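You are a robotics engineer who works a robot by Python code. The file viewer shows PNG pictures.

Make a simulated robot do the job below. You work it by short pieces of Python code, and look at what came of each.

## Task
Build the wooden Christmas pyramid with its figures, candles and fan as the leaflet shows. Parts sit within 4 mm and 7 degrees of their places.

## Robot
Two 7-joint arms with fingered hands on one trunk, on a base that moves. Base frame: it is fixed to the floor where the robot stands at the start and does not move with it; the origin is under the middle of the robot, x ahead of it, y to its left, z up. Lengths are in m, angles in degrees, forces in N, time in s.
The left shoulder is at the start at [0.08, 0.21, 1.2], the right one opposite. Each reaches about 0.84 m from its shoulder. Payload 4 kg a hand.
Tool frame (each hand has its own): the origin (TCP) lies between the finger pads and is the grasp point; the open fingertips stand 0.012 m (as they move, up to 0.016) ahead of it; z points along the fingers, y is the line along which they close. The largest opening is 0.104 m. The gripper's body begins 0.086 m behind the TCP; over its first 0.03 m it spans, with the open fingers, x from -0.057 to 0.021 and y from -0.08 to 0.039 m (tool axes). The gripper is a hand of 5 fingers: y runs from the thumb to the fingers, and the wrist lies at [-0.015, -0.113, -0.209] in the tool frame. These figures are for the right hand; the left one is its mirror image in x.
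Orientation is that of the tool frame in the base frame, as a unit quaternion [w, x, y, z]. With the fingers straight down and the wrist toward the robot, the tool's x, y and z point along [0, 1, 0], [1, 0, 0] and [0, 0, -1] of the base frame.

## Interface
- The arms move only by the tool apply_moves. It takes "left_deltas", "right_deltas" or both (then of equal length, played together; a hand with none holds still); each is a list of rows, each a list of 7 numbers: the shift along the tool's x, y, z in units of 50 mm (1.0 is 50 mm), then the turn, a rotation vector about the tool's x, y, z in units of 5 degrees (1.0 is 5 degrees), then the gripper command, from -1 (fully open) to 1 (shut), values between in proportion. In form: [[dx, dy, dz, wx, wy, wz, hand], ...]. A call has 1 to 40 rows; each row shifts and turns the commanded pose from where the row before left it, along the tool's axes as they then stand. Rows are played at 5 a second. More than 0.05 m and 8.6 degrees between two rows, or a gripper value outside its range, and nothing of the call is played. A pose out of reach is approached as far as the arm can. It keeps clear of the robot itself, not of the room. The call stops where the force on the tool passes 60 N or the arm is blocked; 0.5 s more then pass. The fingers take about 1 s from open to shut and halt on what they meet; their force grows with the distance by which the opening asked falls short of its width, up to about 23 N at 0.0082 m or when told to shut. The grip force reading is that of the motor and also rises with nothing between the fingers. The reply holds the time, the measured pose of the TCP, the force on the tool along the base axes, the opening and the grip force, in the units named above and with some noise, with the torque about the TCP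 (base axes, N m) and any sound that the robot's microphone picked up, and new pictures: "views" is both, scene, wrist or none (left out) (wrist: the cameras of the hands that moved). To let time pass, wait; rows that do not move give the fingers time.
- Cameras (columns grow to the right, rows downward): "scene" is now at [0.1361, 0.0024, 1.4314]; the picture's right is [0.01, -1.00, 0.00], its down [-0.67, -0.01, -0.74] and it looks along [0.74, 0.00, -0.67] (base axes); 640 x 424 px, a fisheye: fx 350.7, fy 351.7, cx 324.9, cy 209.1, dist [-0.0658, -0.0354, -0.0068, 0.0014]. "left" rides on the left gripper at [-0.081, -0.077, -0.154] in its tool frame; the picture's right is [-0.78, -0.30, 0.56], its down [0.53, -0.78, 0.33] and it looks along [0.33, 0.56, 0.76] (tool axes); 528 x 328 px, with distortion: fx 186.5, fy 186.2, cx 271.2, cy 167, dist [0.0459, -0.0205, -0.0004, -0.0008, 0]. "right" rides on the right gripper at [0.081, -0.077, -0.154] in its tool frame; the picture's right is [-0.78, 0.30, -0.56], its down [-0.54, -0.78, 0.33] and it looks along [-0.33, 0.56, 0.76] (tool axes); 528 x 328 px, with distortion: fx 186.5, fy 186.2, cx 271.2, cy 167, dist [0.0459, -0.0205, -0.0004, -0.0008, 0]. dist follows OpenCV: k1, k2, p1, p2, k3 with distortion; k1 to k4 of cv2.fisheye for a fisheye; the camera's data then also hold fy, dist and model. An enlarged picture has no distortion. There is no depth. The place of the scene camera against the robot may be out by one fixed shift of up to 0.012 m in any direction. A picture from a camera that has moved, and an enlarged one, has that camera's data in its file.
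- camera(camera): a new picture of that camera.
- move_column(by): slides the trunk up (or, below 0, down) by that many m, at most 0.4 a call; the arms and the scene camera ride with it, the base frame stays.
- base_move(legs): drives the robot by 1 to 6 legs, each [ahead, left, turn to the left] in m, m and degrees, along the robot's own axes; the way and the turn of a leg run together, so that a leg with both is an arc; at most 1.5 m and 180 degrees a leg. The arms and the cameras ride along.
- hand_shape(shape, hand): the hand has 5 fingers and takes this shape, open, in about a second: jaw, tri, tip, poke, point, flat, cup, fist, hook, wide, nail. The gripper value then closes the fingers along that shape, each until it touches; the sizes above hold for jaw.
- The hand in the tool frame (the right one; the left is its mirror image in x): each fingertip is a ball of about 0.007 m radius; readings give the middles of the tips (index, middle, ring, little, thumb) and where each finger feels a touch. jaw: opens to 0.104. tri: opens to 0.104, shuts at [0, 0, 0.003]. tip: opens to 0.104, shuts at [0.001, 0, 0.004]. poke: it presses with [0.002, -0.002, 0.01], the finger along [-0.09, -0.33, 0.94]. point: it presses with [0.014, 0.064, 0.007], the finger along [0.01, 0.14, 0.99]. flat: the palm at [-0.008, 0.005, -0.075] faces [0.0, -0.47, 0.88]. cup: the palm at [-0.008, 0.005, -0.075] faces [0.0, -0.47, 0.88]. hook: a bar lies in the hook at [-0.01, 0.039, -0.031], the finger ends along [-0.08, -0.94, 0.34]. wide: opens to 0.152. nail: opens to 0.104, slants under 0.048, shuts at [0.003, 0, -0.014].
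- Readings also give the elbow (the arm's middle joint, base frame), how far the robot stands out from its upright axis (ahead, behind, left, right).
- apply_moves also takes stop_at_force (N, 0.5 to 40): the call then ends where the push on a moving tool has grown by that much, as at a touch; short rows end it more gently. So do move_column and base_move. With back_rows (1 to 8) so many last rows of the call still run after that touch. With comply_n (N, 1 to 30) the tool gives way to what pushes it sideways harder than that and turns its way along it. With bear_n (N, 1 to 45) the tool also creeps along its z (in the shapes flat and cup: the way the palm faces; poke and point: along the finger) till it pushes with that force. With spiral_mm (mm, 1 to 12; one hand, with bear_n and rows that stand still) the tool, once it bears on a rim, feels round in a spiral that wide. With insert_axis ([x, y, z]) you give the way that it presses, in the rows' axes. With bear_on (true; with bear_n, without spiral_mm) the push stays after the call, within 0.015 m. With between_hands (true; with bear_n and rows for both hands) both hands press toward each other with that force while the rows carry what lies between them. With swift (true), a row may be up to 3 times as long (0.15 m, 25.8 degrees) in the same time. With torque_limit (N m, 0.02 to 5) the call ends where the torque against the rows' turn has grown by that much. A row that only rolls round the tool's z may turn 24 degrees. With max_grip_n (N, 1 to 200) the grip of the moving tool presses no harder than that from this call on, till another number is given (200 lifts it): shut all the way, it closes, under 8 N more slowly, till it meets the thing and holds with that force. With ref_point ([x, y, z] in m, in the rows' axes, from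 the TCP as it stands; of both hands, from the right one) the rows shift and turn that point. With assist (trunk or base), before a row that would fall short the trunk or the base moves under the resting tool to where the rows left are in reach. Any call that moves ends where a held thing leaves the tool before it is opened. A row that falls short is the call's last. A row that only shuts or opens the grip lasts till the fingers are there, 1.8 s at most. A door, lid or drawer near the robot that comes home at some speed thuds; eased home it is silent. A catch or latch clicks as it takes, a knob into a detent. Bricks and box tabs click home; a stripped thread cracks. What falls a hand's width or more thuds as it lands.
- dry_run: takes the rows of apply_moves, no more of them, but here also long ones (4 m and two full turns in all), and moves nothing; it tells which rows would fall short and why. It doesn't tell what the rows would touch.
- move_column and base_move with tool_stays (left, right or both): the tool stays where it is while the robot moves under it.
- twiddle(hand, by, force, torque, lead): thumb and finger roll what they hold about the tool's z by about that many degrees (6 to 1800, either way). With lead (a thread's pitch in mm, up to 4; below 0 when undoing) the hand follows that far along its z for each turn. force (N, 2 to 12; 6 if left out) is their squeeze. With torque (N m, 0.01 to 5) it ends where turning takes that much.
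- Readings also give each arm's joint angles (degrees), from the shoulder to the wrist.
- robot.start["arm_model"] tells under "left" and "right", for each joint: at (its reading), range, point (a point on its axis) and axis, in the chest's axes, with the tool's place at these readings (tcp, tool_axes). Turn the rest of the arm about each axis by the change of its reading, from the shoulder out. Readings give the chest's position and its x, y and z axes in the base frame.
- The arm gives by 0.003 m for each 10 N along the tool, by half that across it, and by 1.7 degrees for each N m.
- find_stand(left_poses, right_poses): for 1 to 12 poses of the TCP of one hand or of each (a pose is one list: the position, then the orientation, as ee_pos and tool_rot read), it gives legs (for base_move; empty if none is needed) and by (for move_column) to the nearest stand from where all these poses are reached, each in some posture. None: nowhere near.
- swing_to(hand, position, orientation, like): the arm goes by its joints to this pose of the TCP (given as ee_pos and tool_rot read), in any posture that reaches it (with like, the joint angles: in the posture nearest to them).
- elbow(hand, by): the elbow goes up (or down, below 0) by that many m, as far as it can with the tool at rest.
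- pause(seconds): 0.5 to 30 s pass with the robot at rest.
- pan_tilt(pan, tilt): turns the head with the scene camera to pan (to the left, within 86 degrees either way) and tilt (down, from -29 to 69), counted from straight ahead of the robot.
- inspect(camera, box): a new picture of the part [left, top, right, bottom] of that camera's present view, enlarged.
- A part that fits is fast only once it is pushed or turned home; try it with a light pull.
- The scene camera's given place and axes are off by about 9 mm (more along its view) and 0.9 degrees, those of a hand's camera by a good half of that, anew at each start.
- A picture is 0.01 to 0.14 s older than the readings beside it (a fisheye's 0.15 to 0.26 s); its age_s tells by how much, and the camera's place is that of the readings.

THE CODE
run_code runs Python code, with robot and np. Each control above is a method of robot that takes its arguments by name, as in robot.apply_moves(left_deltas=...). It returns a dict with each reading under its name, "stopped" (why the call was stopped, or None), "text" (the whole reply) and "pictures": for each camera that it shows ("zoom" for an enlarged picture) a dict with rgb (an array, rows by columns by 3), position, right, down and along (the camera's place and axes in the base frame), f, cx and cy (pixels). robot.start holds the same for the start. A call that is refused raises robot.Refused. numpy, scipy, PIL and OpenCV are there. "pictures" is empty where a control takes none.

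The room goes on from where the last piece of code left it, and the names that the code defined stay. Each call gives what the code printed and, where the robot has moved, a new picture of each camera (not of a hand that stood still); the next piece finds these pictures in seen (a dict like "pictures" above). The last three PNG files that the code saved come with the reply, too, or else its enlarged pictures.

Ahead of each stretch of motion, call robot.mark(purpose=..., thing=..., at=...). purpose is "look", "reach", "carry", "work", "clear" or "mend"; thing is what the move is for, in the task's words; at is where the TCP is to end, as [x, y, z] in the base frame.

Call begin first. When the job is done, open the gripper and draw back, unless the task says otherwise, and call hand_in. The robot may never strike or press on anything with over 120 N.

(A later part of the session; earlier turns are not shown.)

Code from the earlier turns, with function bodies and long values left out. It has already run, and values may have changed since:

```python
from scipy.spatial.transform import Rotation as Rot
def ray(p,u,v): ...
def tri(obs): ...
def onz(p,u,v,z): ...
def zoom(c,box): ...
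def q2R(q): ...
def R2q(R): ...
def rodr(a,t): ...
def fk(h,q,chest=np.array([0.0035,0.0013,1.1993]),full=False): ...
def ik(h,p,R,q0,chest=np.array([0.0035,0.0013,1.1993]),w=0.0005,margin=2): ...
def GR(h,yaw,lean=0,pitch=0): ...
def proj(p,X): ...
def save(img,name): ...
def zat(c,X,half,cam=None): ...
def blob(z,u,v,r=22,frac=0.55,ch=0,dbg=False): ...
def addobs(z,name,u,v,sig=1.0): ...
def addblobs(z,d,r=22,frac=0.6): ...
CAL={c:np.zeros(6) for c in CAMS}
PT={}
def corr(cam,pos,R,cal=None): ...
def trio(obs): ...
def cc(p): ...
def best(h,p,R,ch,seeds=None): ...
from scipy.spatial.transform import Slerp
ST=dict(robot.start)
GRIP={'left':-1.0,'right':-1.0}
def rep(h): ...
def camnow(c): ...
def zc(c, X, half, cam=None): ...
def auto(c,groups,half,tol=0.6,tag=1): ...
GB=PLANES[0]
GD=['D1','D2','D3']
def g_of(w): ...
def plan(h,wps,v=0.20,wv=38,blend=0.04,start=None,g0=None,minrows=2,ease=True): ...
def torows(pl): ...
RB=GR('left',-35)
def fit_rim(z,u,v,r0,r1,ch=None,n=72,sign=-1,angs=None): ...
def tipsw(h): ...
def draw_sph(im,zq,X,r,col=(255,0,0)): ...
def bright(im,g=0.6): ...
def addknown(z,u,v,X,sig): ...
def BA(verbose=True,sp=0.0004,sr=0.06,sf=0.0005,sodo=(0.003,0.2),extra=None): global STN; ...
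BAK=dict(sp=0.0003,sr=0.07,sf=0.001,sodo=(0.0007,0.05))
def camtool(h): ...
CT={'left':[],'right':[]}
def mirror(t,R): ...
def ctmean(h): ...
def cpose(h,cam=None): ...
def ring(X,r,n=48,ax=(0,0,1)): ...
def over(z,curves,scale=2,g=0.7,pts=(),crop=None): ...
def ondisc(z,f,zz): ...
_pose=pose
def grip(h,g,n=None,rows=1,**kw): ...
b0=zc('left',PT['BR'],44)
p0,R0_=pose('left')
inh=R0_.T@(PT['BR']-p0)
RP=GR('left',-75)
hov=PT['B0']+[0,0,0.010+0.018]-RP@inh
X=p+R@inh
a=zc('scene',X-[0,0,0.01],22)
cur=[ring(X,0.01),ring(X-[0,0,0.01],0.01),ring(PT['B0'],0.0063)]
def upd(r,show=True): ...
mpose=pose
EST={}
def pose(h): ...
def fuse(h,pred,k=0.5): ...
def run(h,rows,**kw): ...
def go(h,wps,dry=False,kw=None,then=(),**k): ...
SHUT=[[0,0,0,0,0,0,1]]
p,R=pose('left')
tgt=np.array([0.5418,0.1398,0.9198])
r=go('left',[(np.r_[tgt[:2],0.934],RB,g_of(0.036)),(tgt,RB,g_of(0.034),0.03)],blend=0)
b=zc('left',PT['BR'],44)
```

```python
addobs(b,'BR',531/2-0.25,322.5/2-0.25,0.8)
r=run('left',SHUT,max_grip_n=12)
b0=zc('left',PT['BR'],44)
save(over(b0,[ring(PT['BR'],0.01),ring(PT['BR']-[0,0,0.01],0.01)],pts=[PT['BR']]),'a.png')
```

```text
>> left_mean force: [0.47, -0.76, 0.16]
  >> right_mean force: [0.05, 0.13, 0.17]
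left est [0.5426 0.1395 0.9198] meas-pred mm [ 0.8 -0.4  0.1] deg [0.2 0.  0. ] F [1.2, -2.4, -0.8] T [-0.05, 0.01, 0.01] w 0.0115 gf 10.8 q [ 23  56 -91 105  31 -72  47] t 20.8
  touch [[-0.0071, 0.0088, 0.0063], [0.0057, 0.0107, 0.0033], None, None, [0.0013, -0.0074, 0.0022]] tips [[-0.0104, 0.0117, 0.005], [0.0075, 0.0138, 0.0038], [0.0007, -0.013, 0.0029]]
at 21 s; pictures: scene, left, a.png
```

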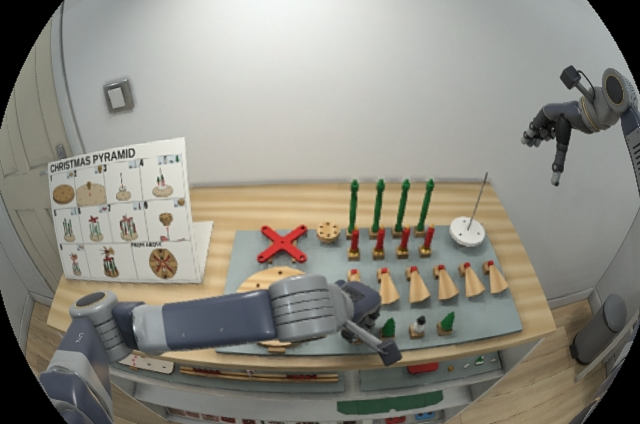

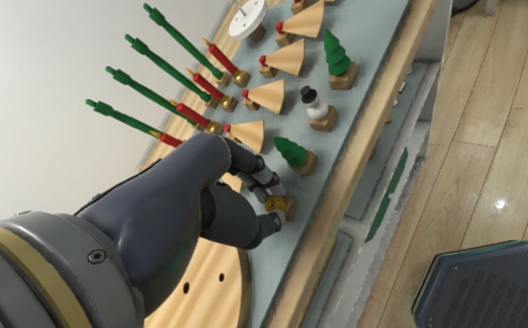

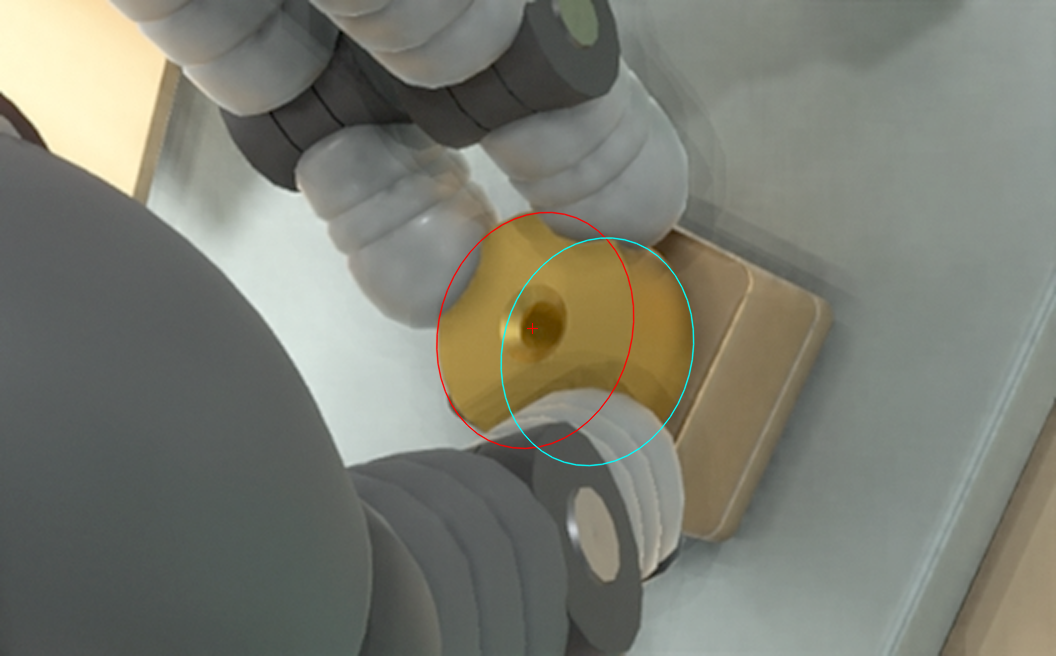

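```python
p0,R0_=pose('left');inh=R0_.T@(PT['BR']-p0);print('in hand',inh)
robot.mark(purpose='carry',thing='bearing',at=[float(x) for x in PT['B0']+[0,0,0.010]-RP@inh])
r=go('left',[(p0+[0,0,0.016],None,1,0.025)])
p,R=pose('left');X=p+R@inh
b=zc('left',X,44)
save(over(b,[ring(X,0.01),ring(X-[0,0,0.01],0.01)],pts=[X]),'a.png')
```

```text
in hand [-0.0004  0.0006 -0.0016]
left est [0.5428 0.1391 0.9361] meas-pred mm [ 0.5 -0.9 -0.7] deg [ 0.2  0.  -0. ] F [0.7, 1.4, -0.3] T [0.02, 0.02, 0.02] w 0.0127 gf 8.3 q [ 22  59 -89 106  33 -74  47] t 22.1
  touch [[-0.0064, 0.0073, 0.0046], [0.0055, 0.0101, 0.0033], None, None, [0.0002, -0.0079, 0.0023]] tips [[-0.0089, 0.0113, 0.0037], [0.0101, 0.0129, 0.0029], [-0.0003, -0.0131, 0.0023]]
at 22 s; pictures: scene, left, a.png
```

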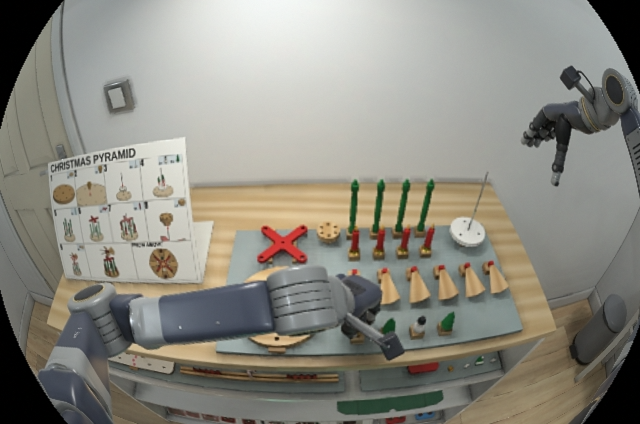

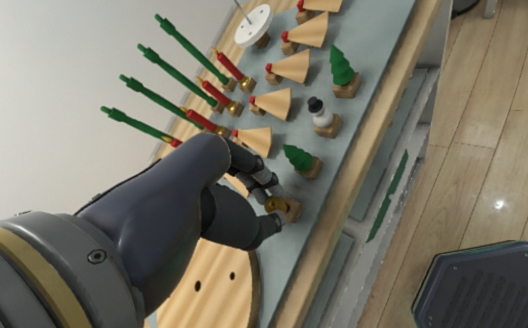

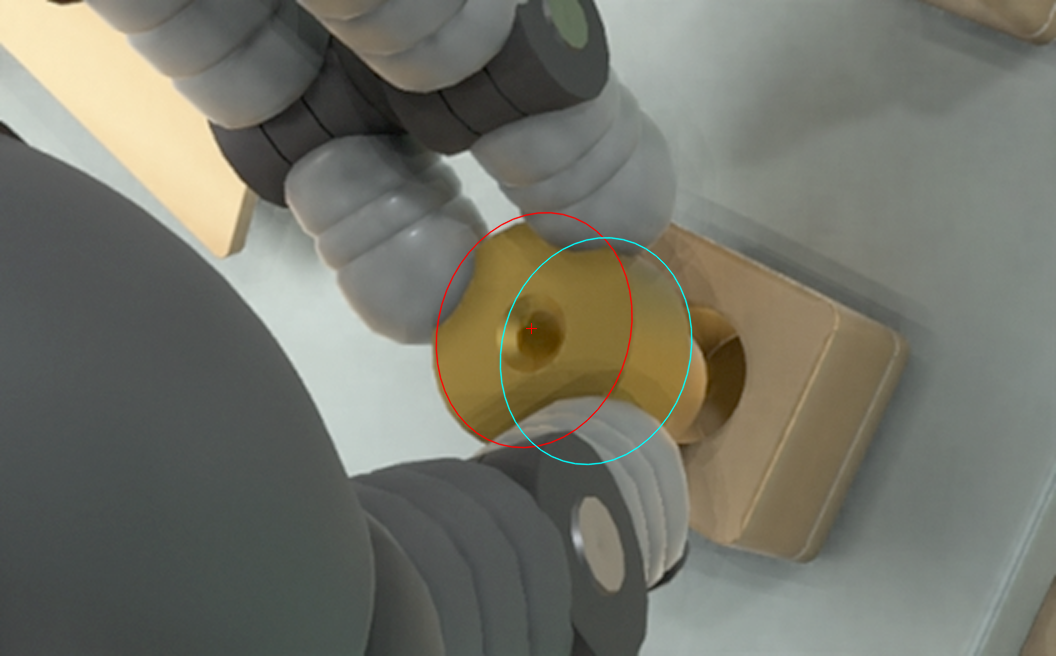

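```python
def inhand_pt(z,u,v,h,ztool):
    # point of the held thing seen at (u,v) by the hand's own camera, at a known depth along the tool's z
    t,Q=ctmean(h);c=CAL[h];o=t+Q@c[:3];d=Q@Rot.from_rotvec(c[3:]).as_matrix()@np.array([(u-z['cx'])/z['f'],(v-z['cy'])/z['f'],1])
    return o+d*(ztool-o[2])/d[2]
inh=inhand_pt(b,530.5/2,332/2,'left',-0.001);print(inh)
hov=PT['B0']+[0,0,0.010+0.018]-RP@inh
p0,_=pose('left')
r=go('left',[(p0+[0,0,0.028],None,1,0.10),(hov+[0,0,0.025],RP,1),(hov,RP,1,0.07)],blend=0.02,v=0.16)
p,R=pose('left');X=p+R@inh;print(X)
b=zc('left',X-[0,0,0.012],44);a=zc('scene',X-[0,0,0.012],22)
cur=[ring(X,0.01),ring(X-[0,0,0.02],0.006),ring(PT['B0'],0.0063)]
save(over(b,cur,pts=[X]),'a.png');save(over(a,cur,scale=1,pts=[X]),'b.png')
```

```text
[ 0.0012  0.001  -0.001 ]
left est [0.6022 0.2826 0.9378] meas-pred mm [-12.4  -5.2  -2.1] deg [ 0.1 -0.1  2.8] F [-1.2, -0.5, 0.0] T [-0.01, 0.02, -0.01] w 0.0122 gf 9.0 q [ 46  65 -84  89  86 -65 -39] t 25.2
  touch [[-0.0072, 0.008, 0.0035], [0.0052, 0.0097, 0.0029], None, None, [0.0013, -0.0071, 0.0037]] tips [[-0.0101, 0.0106, 0.0053], [0.0092, 0.0131, 0.0033], [-0.0001, -0.0128, 0.0023]]
[0.6036 0.282  0.9388]
at 25 s; pictures: scene, left, a.png, b.png
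```

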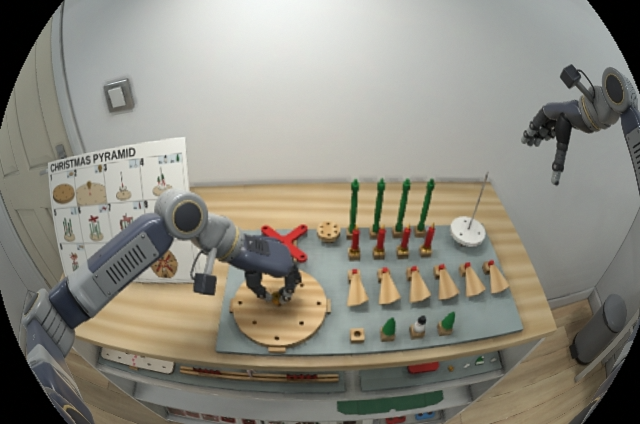

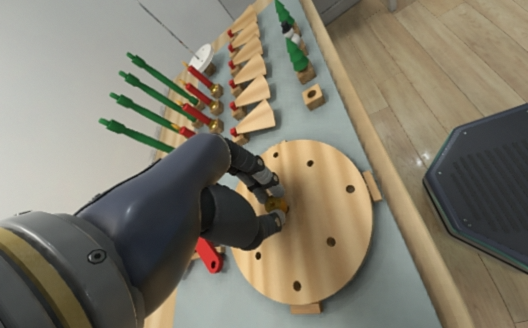

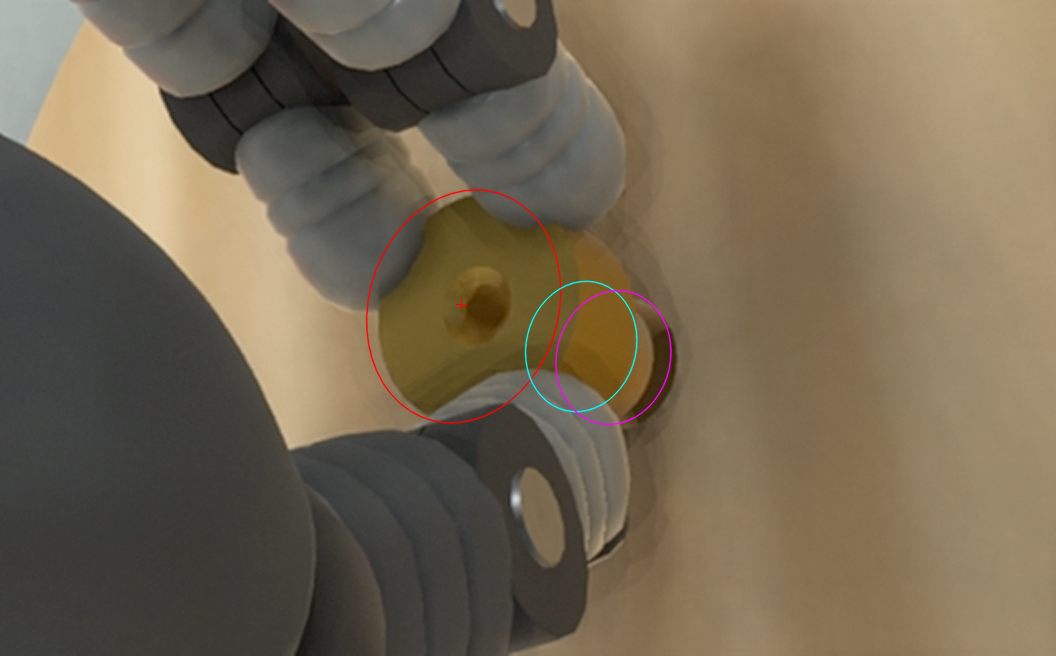

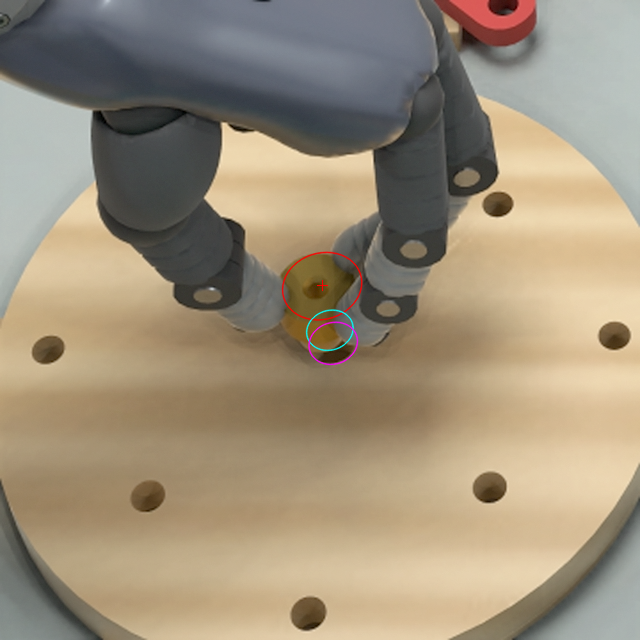

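```python
def camtool(h):
    cam=camnow(h);Rc=np.array([cam['right'],cam['down'],cam['along']]).T
    p,R=_pose(h);return R.T@(cam['position']-p),R.T@Rc
print([c[0] for c in CT['left']])
CT['left']=CT['left'][:3]+[camtool('left')]
print(ctmean('left')[0],mpose('left')[0],_pose('left')[0],cpose('left')[0],pose('left')[0])
_=auto('left',[['Cr','Pfr'],['Cf','Pfl'],['Cl','Pbl']],48,tol=1.0,tag=4)
_=auto('scene',[GB],45,tag=4)
sd=BA(**BAK);print(PT['B0'],sd['B0'])
def stn(z):
    # picture with its own pose noise removed (as found by the fit)
    q=dict(z);k=(z['cam'],)+tuple(np.round(z['position'],4));c=CAL[z['cam']]+STN.get(k,np.zeros(6))
    pos,R=corr(z['cam'],np.array(z['position']),np.array([z['right'],z['down'],z['along']]).T,c)
    q['position']=pos;q['right'],q['down'],q['along']=R.T;return q
cc=stn
print(tri([(cc(b),477.5/2-.25,305.5/2-.25),(cc(a),315,287)]))
X,_=tri([(cc(b),477.5/2-.25,305.5/2-.25),(cc(a),315,287)])
cur=[ring(X,0.01),ring(X-[0,0,0.02],0.006),ring(PT['B0'],0.0063)]
save(over(b,cur,pts=[X]),'a.png');save(over(a,cur,scale=3,pts=[X])[660:1260,660:1260],'b.png')
```

```text
[array([-0.0809, -0.0771, -0.1538]), array([-0.0822, -0.078 , -0.1557]), array([-0.0819, -0.0766, -0.1542]), array([-0.0816, -0.0772, -0.1546]), array([-0.0818, -0.0759, -0.1547]), array([-0.0826, -0.0762, -0.1718]), array([ 0.1393, -0.1462, -0.156 ])]
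[-0.0814 -0.0776 -0.1544] [0.6021 0.2824 0.9387] [0.6025 0.2823 0.9385] [0.6019 0.2825 0.9387] [0.6022 0.2826 0.9378]
left Cr:3.2,2.9(1.00) Pfr:3.8,3.6(1.00)
left 
left Cl:4.1,4.4(1.00) Pbl:2.8,3.5(1.00)
scene B0:x Cb:x Cr:-0.7,-0.0(1.00) Cf:-1.3,0.2(1.00) Cl:-1.1,0.1(1.00) Pbr:-0.8,-0.1(1.00) Pfr:-0.9,0.1(1.00) Pfl:-1.0,0.3(0.99) Pbl:x
scene mm [-2.6 11.9 13.7] deg [ 0.35 -0.63 -0.17] sd [1.3 1.5 1.3] [0.13 0.12 0.09] f% -0.0 rms 0.3
left mm [-2.9 -0.6 -3.5] deg [ 0.71  0.24 -0.45] sd [0.5 0.7 1.1] [0.12 0.08 0.08] f% -0.01 rms 0.37
right mm [-1.7 -1.3  0.9] deg [ 0.07  0.01 -0.6 ] sd [1.5 1.4 1.4] [0.14 0.16 0.13] f% 0.02 rms 0.33
cost 46.6 odo [-0.4 -0.1] -0.0 stn rms 0.12 0.023 worst [('K', 'left', 1.9), ('K', 'scene', 1.6), ('D2', 'right', 1.0), ('BR', 'scene', 0.8)]
[0.6044 0.2823 0.9111] [0.0006 0.0005 0.0011]
(array([0.6013, 0.2832, 0.9409]), [0.1, 0.1])
at 25 s; pictures: a.png, b.png
```

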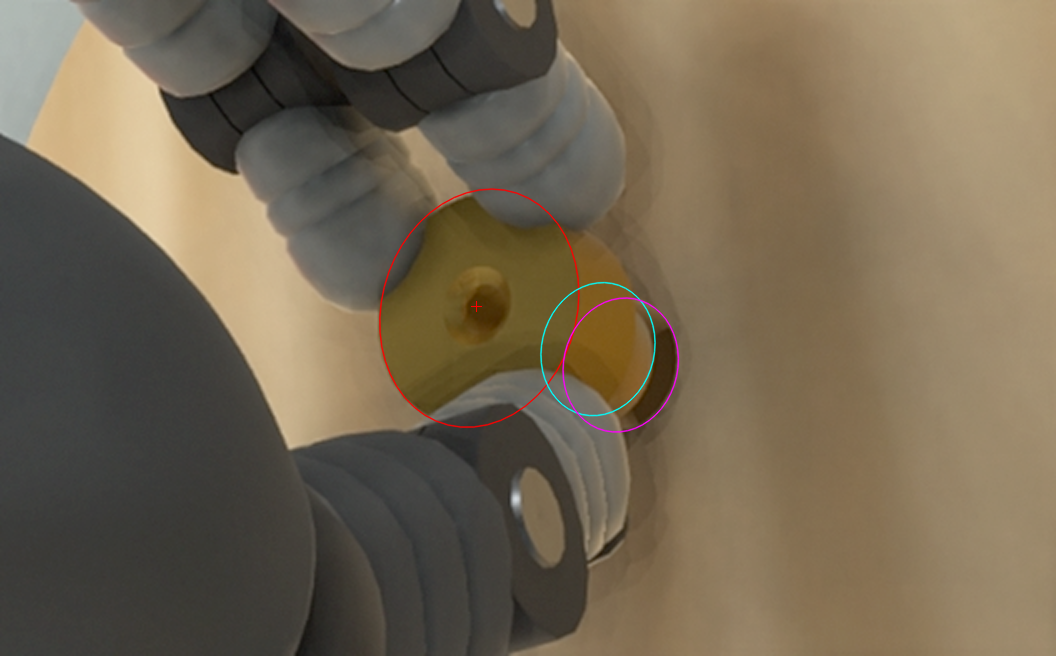

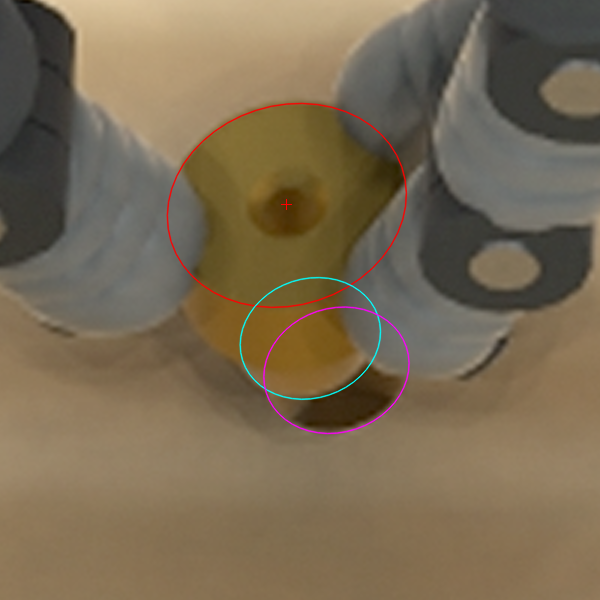

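```python
p0,R=pose('left');d=np.array([0.0029,-0.0014,0])
r=go('left',[(p0+d+[0,0,-0.005],None,1,0.02),(p0+d+[0,0,-0.022],None,1,0.012)],blend=0,kw=dict(stop_at_force=4))
print((pose('left')[0]-p0)*1e3)
b=zc('left',PT['B0']+[0,0,0.01],44);a=zc('scene',PT['B0']+[0,0,0.01],22)
cur=[ring(PT['B0']+[0,0,0.01],0.01),ring(PT['B0'],0.01)]
save(over(b,cur),'a.png');save(over(a,cur,scale=3)[660:1260,660:1260],'b.png')
```

```text
STOPPED: stopped in row 10 (left hand): the force on the tool changed by as much as was asked; the commanded pose now lies on the row's line, as far along as the tool got
left est [0.6056 0.2804 0.9203] meas-pred mm [ 0.5 -0.7  4.3] deg [0.1 0.  0.1] F [0.0, -0.2, -0.4] T [0.0, -0.02, 0.0] w 0.0124 gf 11.8 q [ 46  63 -85  87  86 -63 -41] t 27.8
  touch [[-0.0065, 0.0079, 0.0037], [0.0047, 0.0092, 0.0034], None, None, [0.0, -0.0082, 0.0023]] tips [[-0.009, 0.0106, 0.0043], [0.0092, 0.0131, 0.0033], [-0.0008, -0.0142, 0.002]]
[  3.3865  -2.2255 -17.5047]
at 28 s; pictures: scene, left, a.png, b.png
```

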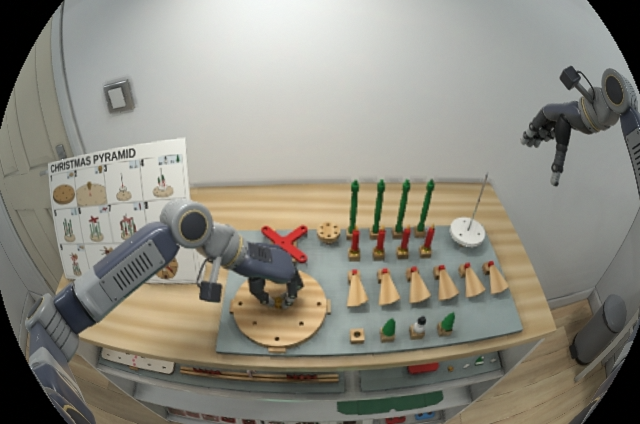

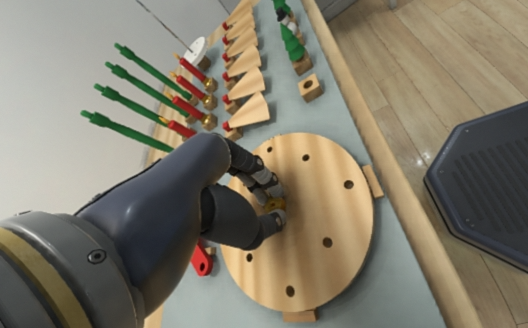

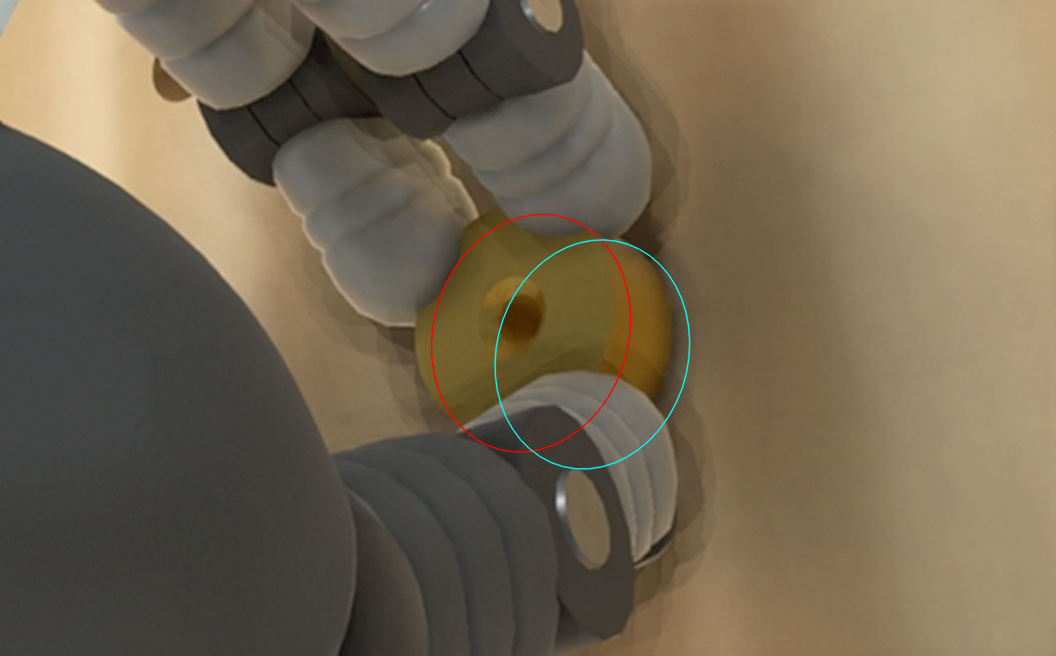

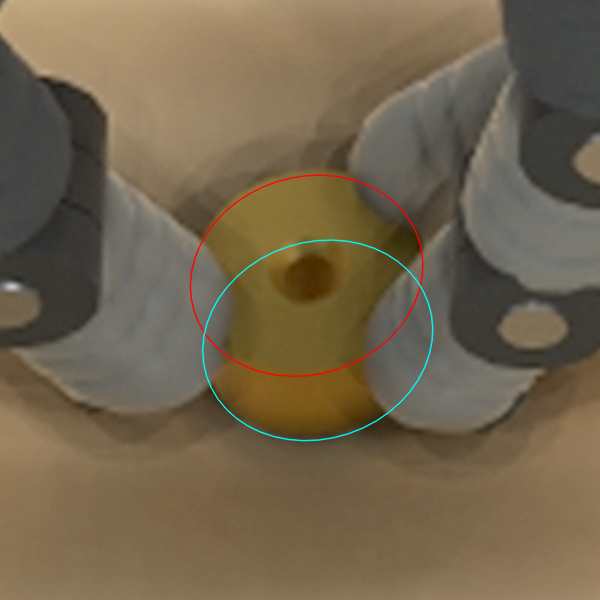

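```python
robot.mark(purpose='work',thing='bearing',at=[0.6056,0.2804,0.919])
p0,R=pose('left')
r=run('left',SHUT*3,bear_n=10);print((pose('left')[0]-p0)*1e3)
b=zc('left',PT['B0']+[0,0,0.01],44);a=zc('scene',PT['B0']+[0,0,0.01],22)
save(over(b,cur),'a.png');save(over(a,cur,scale=3)[660:1260,660:1260],'b.png')
```

```text
>> left_mean force: [1.18, 0.46, 7.6]
  >> right_mean force: [-0.03, 0.3, -0.27]
left est [0.6045 0.2802 0.9195] meas-pred mm [-1.1 -0.1 -0.7] deg [-0.5 -0.3  0.1] F [1.6, 1.1, 12.7] T [-0.13, 0.02, 0.06] w 0.0114 gf 12.3 q [ 46  62 -85  87  86 -63 -41] t 28.6
  touch [[-0.0058, 0.0099, 0.0089], [0.0048, 0.0087, 0.0024], None, None, [0.0003, -0.01, 0.0022]] tips [[-0.0092, 0.0106, 0.004], [0.009, 0.0115, 0.0031], [0.0005, -0.0138, 0.0028]]
[-1.1253 -0.1868 -0.7858]
at 29 s; pictures: scene, a.png, b.png
```

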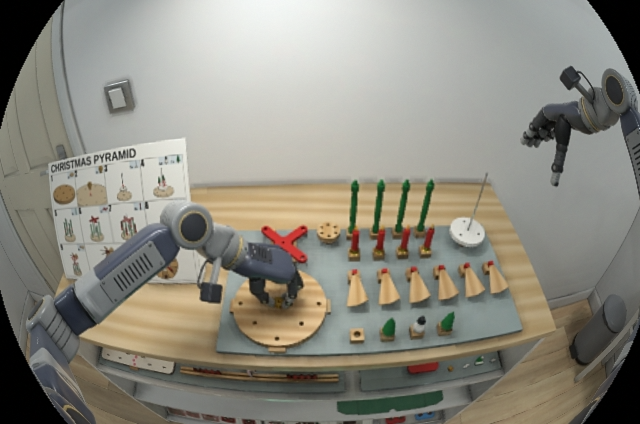

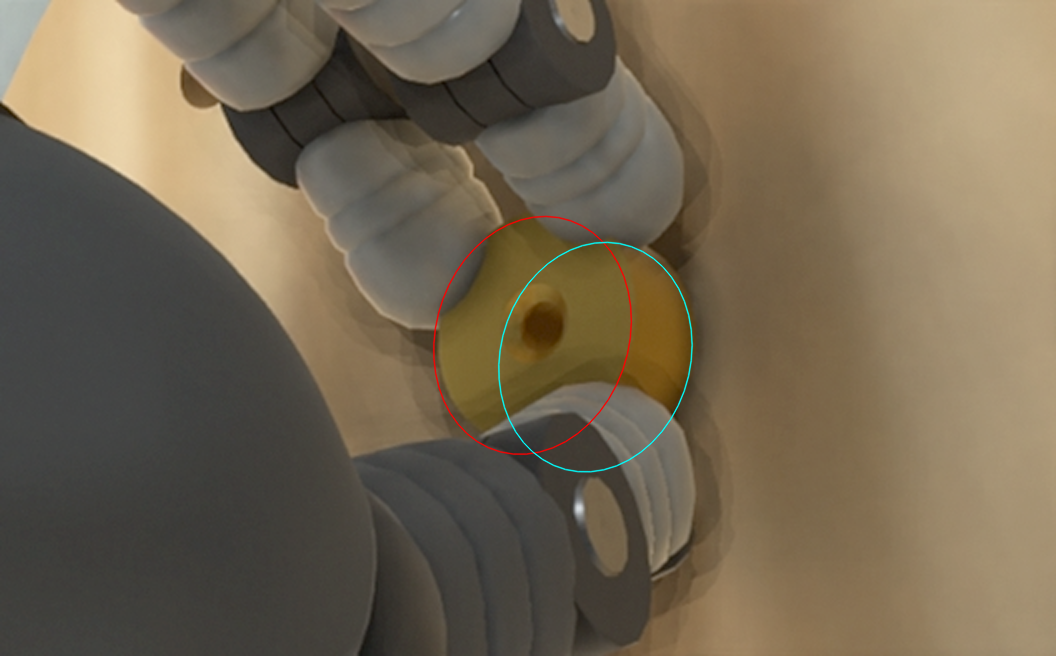

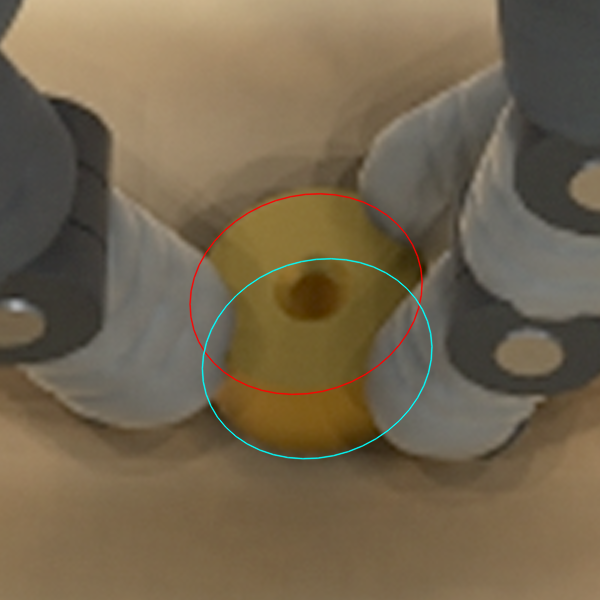

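```python
p0,R=pose('left')
r=run('left',[[0,0,-0.04,0,0,0,1],[0,0,-0.04,0,0,0,1],[0,0,-0.03,0,0,0,1]]);print((pose('left')[0]-p0)*1e3)
b=zc('left',PT['B0']+[0,0,0.01],44);a=zc('scene',PT['B0']+[0,0,0.01],22)
save(over(b,cur),'a.png');save(over(a,cur,scale=3)[660:1260,660:1260],'b.png')
```

```text
left est [0.6043 0.2807 0.9236] meas-pred mm [-0.2  1.1 -3.4] deg [-0.   0.1  0. ] F [1.0, -0.8, -0.5] T [0.01, -0.05, 0.01] w 0.0104 gf 8.6 q [ 46  62 -85  88  85 -63 -41] t 29.7
  touch [[-0.007, 0.0062, 0.0046], [0.0049, 0.0085, 0.0024], None, None, [0.0004, -0.0079, 0.0034]] tips [[-0.0099, 0.0104, 0.0054], [0.0093, 0.0133, 0.0033], [0.0005, -0.0138, 0.0028]]
[-0.1095  0.4735  4.1633]
at 30 s; pictures: scene, a.png, b.png
```

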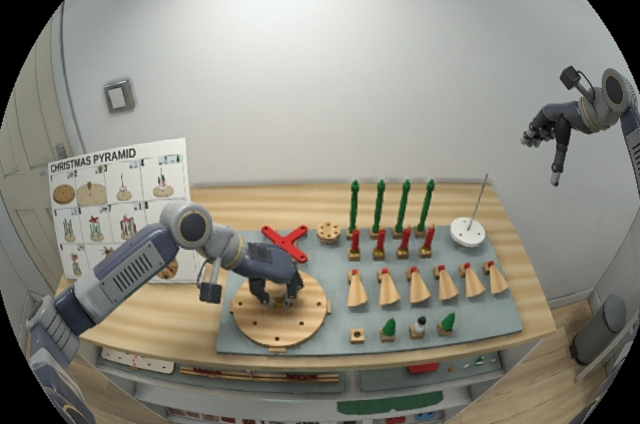

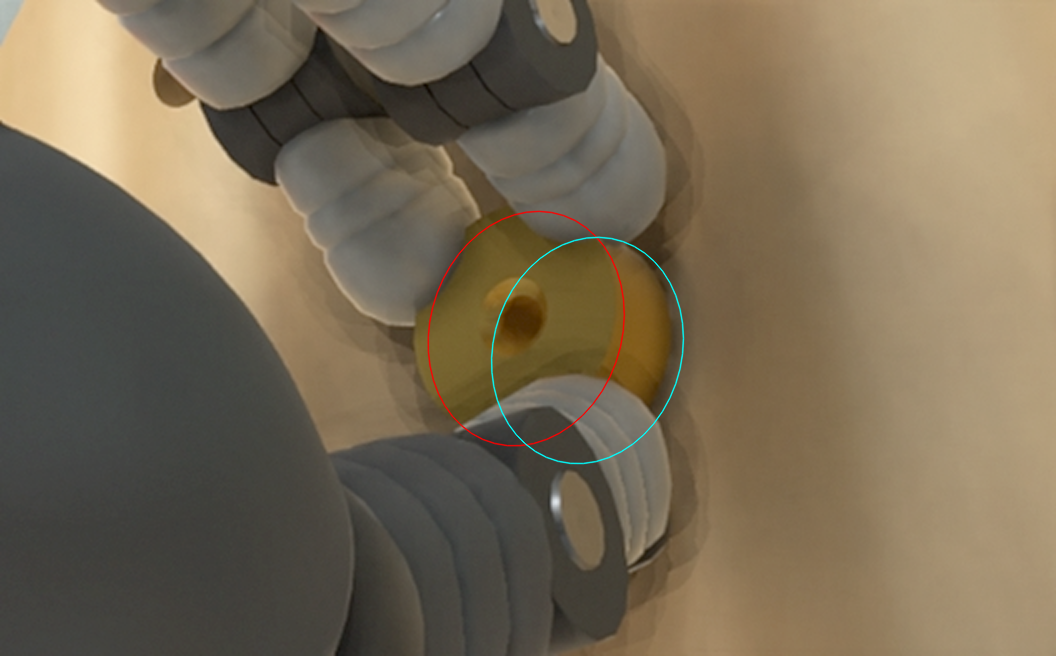

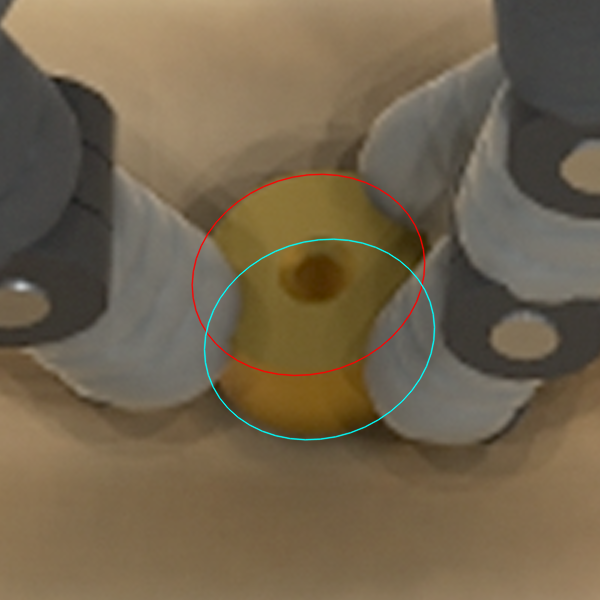

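```python
EST['left']=mpose('left');p0,R=pose('left');print(p0)
r=run('left',[[0,0,-0.025,0,0,0,1],[0,0,-0.025,0,0,0,1]]);print((mpose('left')[0]-p0)*1e3)
b=zc('left',PT['B0']+[0,0,0.01],44);a=zc('scene',PT['B0']+[0,0,0.01],22)
save(over(b,cur),'a.png');save(over(a,cur,scale=3)[660:1260,660:1260],'b.png')
```

```text
[0.6042 0.2814 0.9215]
left est [0.6045 0.2811 0.9231] meas-pred mm [ 0.9 -0.6 -2.2] deg [ 0. -0. -0.] F [0.5, 0.6, 0.1] T [0.01, 0.02, -0.02] w 0.0111 gf 8.5 q [ 46  62 -85  88  85 -63 -41] t 30.4
  touch [[-0.0069, 0.0071, 0.0043], [0.0048, 0.0095, 0.003], None, None, [0.0007, -0.008, 0.0025]] tips [[-0.0096, 0.0105, 0.004], [0.0093, 0.0133, 0.0033], [0.0005, -0.0138, 0.0028]]
[ 0.8841 -0.5661  0.3032]
at 30 s; pictures: scene, a.png, b.png
```

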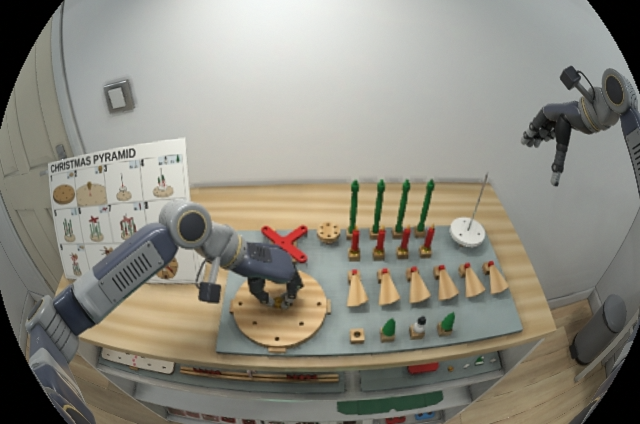

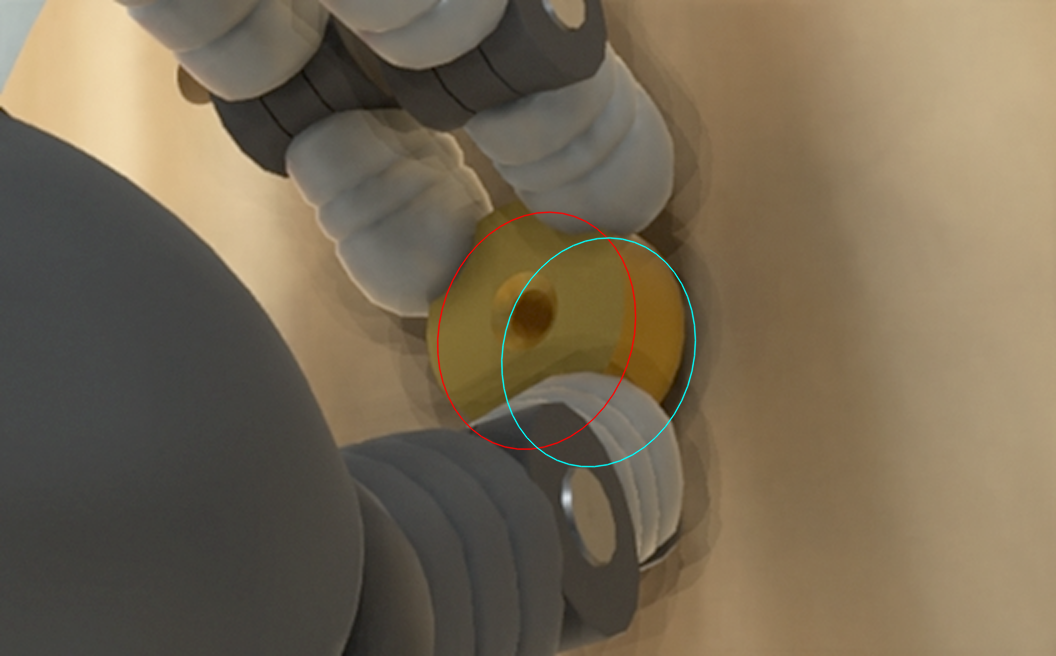

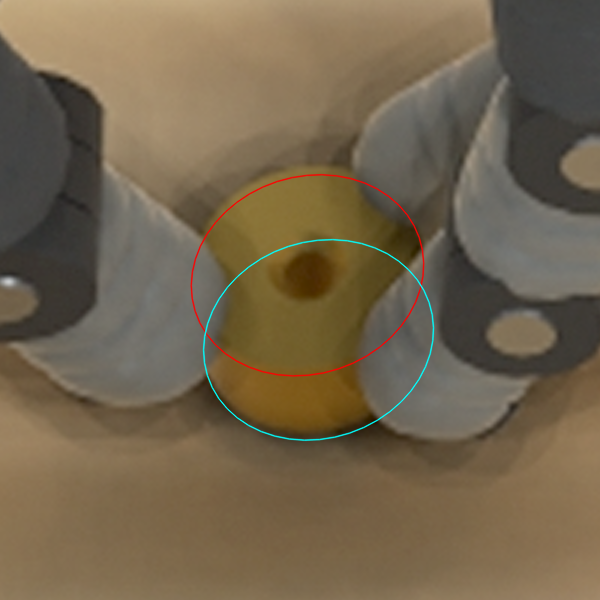

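```python
p0=mpose('left')[0]
r=run('left',[[0,0,-0.06,0,0,0,1]]+SHUT*2);print((mpose('left')[0]-p0)*1e3)
b=zc('left',PT['B0']+[0,0,0.01],44);a=zc('scene',PT['B0']+[0,0,0.01],22)
save(over(b,cur),'a.png');save(over(a,cur,scale=3)[660:1260,660:1260],'b.png')
```

```text
>> left_mean force: [0.14, 0.64, -0.41]
  >> right_mean force: [-0.07, -0.22, 0.14]
left est [0.6044 0.2808 0.9259] meas-pred mm [-0.2 -0.9 -0.4] deg [0. 0. 0.] F [1.0, 0.0, -0.3] T [0.0, 0.01, 0.0] w 0.0111 gf 8.7 q [ 46  63 -85  88  86 -64 -40] t 31.1
  touch [[-0.006, 0.0068, 0.0039], [0.005, 0.01, 0.0024], None, None, [0.0003, -0.0081, 0.0034]] tips [[-0.0096, 0.0105, 0.004], [0.0088, 0.0132, 0.0035], [0.0005, -0.0138, 0.0028]]
[-0.759  -0.5461  3.8388]
at 31 s; pictures: scene, left, a.png, b.png
```

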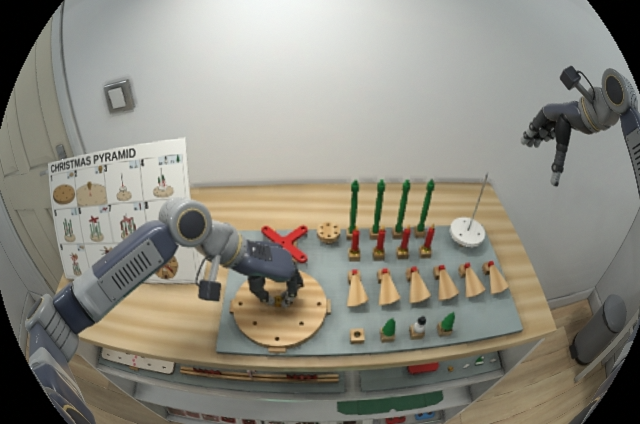

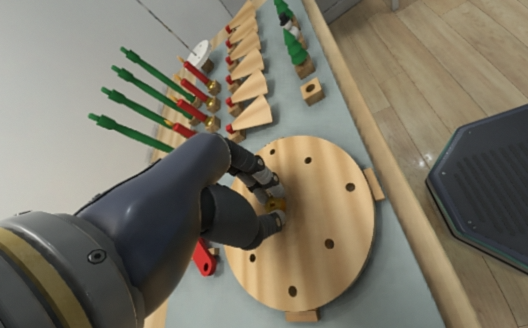

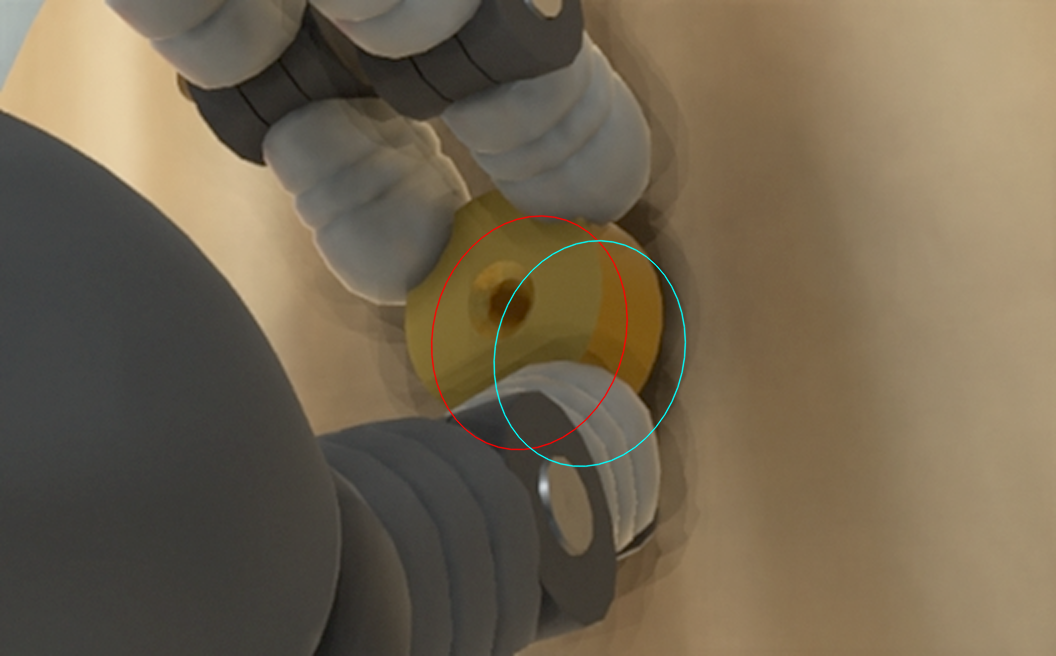

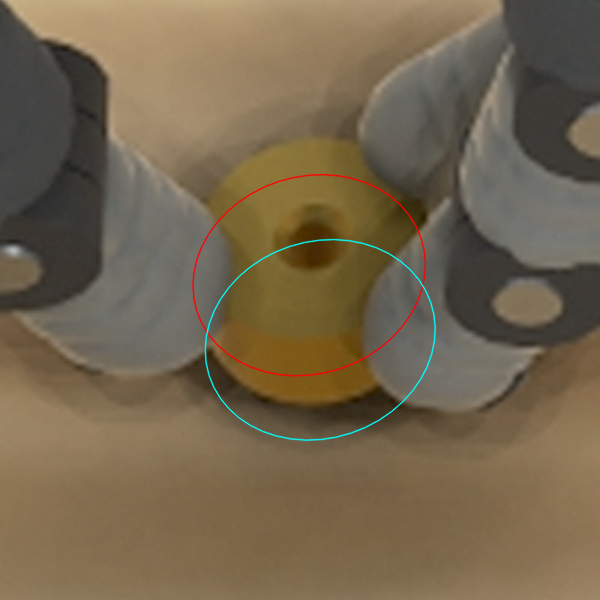

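```python
p0,R=pose('left')
robot.mark(purpose='carry',thing='bearing',at=[0.6044,0.2808,0.9195])
r=go('left',[(p0+[0,0,-0.010],None,1,0.012)],blend=0,kw=dict(stop_at_force=6))
LS=np.array([0.54,0.45,1.03]);RLS=GR('left',-25)
robot.mark(purpose='clear',thing='bearing',at=[float(x) for x in LS])
p0,R=pose('left')
r=run('left',[[0,0,0,0,0,0,g_of(0.034)]])
r=go('left',[(p0+[0,0,0.06],None,g_of(0.04)),(LS,RLS,g_of(0.04))],blend=0.03)
b=zc('left',PT['B0']+[0,0,0.01],44);a=zc('scene',PT['B0']+[0,0,0.01],22)
_=auto('left',[GB],60,tol=1.0,tag=5);_=auto('scene',[GB],45,tag=5)
sd=BA(**BAK);print(PT['B0'])
cur=[ring(PT['B0']+[0,0,0.01],0.01),ring(PT['B0'],0.01)]
save(over(b,cur),'a.png');save(over(a,cur,scale=3)[660:1260,660:1260],'b.png')
```

```text
STOPPED: stopped in row 6 (left hand): the force on the tool changed by as much as was asked; the commanded pose now lies on the row's line, as far along as the tool got
left est [0.6049 0.2805 0.9207] meas-pred mm [ 0.6 -0.3  4.7] deg [-0.1  0.  -0. ] F [-0.3, 1.4, 2.2] T [-0.03, 0.03, 0.0] w 0.0118 gf 12.3 q [ 46  62 -85  88  85 -63 -41] t 32.9
  touch [[-0.0059, 0.0093, 0.0064], [0.0046, 0.0096, 0.0025], None, None, [-0.0004, -0.0084, 0.0029]] tips [[-0.0091, 0.0109, 0.0044], [0.0095, 0.0127, 0.0028], [-0.0012, -0.0132, 0.0031]]
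  >> left_mean force: [-0.3, 0.19, 1.19]
  >> right_mean force: [0.0, 0.09, -0.05]
left est [0.605  0.2804 0.9205] meas-pred mm [ 0.2 -0.1 -0.3] deg [ 0.1 -0.   0. ] F [0.4, -0.6, 0.9] T [0.06, 0.05, 0.01] w 0.0387 gf 10.5 q [ 46  62 -85  88  85 -63 -41] t 34.4
  touch [None, None, None, None, [-0.0039, -0.0327, 0.0125]] tips [[-0.0089, 0.0257, 0.0039], [0.0092, 0.0237, 0.0034], [-0.0003, -0.0292, 0.0029]]
left est [0.5411 0.45   1.0292] meas-pred mm [ 1.6  0.1 -1. ] deg [-0.1 -0.1  0.1] F [-0.3, -0.1, -0.2] T [-0.01, 0.02, -0.01] w 0.0398 gf 0.0 q [ 83  70 -79 118  73 -72   6] t 37.0
left B0:x Cb:4.6,-3.5(0.98) Cf:5.6,-4.6(1.00) Pbr:4.8,-3.4(0.99) Pfr:5.2,-4.1(0.99) Pfl:5.3,-4.7(1.00) Pbl:4.9,-4.0(0.98)
scene B0:x Cb:1.4,-0.7(1.00) Cr:1.5,-0.8(1.00) Cf:1.3,-0.8(1.01) Cl:1.3,-0.9(1.00) Pbr:1.4,-0.7(1.00) Pfr:1.6,-0.8(1.00) Pfl:1.4,-0.9(1.01) Pbl:1.3,-0.7(1.00)
scene mm [-2.5 12.4 15. ] deg [ 0.36 -0.67 -0.22] sd [1.2 1.5 1.3] [0.12 0.11 0.08] f% -0.0 rms 0.27
left mm [-3.  -0.6 -2.7] deg [ 0.65  0.22 -0.49] sd [0.5 0.6 1. ] [0.1  0.08 0.07] f% -0.02 rms 0.42
right mm [-2.1 -1.7  1.5] deg [ 0.09 -0.01 -0.67] sd [1.5 1.4 1.4] [0.14 0.16 0.13] f% 0.02 rms 0.34
cost 59.2 odo [-0.5  0.1] 0.01 stn rms 0.13 0.033 worst [('K', 'left', 2.0), ('K', 'scene', 1.5), ('D2', 'right', 1.0), ('Pfl', 'left', 1.0)]
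[0.6044 0.2821 0.911 ]
at 37 s; pictures: scene, left, a.png, b.png
```

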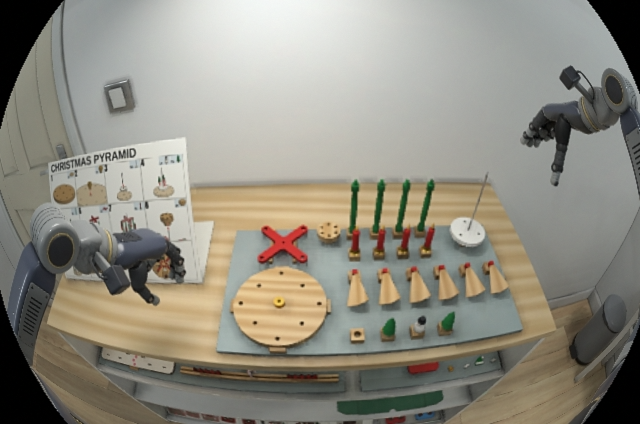

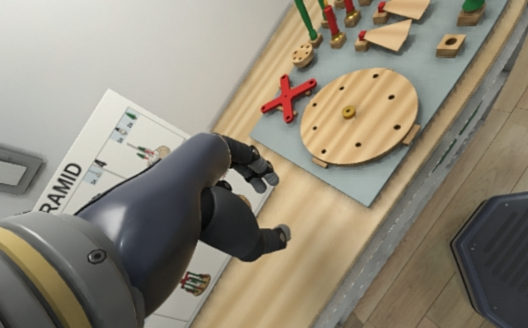

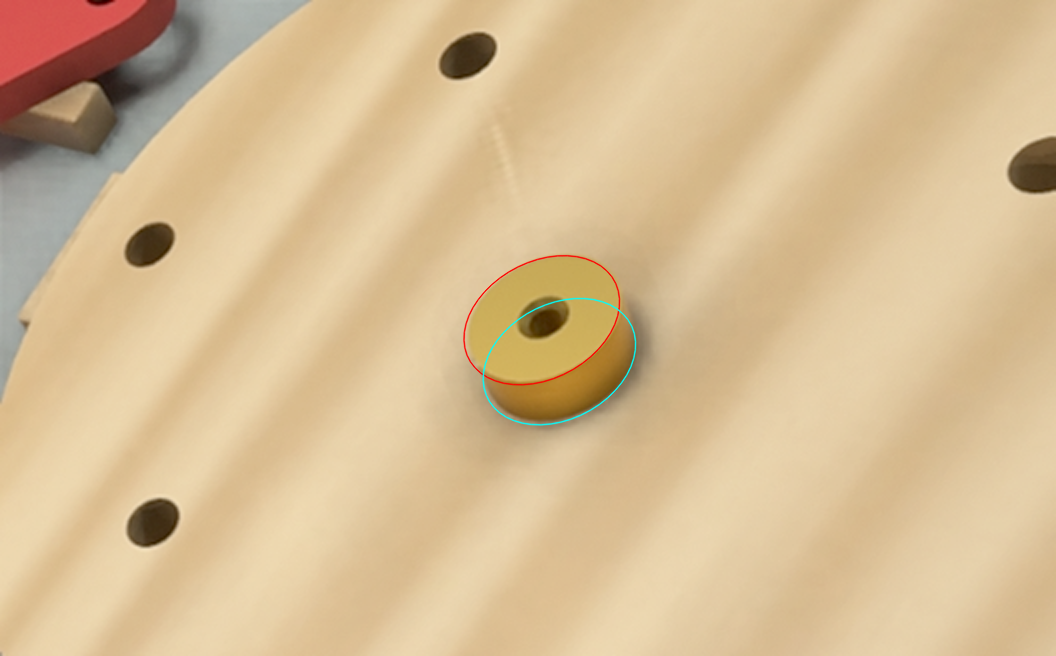

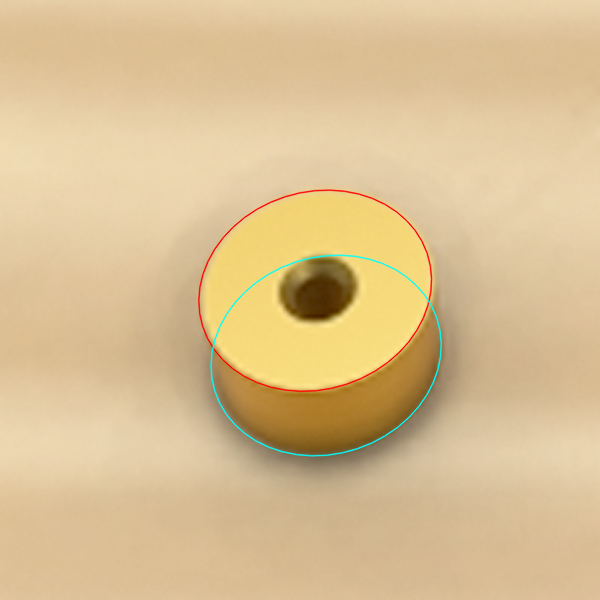

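```python
addobs(a,'BR2',(660+317.5+.5)/3-.5,(660+290+.5)/3-.5,1);addobs(b,'BR2',543.5/2-.25,317.5/2-.25,1)
Dc=np.mean([PT[n] for n in GD],0);print(Dc,[np.linalg.norm(PT[n]-Dc) for n in GD])
a=zc('scene',Dc+[0,0,0.08],50);b=zc('right',Dc+[0,0,0.13],70);b2=zc('right',Dc+[0,0,0.17],44)
cur=[np.array([Dc,Dc+[0,0,0.17]]),ring(Dc,0.037)]
save(over(a,cur,scale=1.5),'a.png');save(over(b,cur),'b.png');save(over(b2,cur),'c.png')
```

```text
[ 0.7763 -0.1187  0.9363] [np.float64(0.026911625128454884), np.float64(0.02698795245253021), np.float64(0.02701684085579999)]
at 37 s; pictures: a.png, b.png, c.png
```

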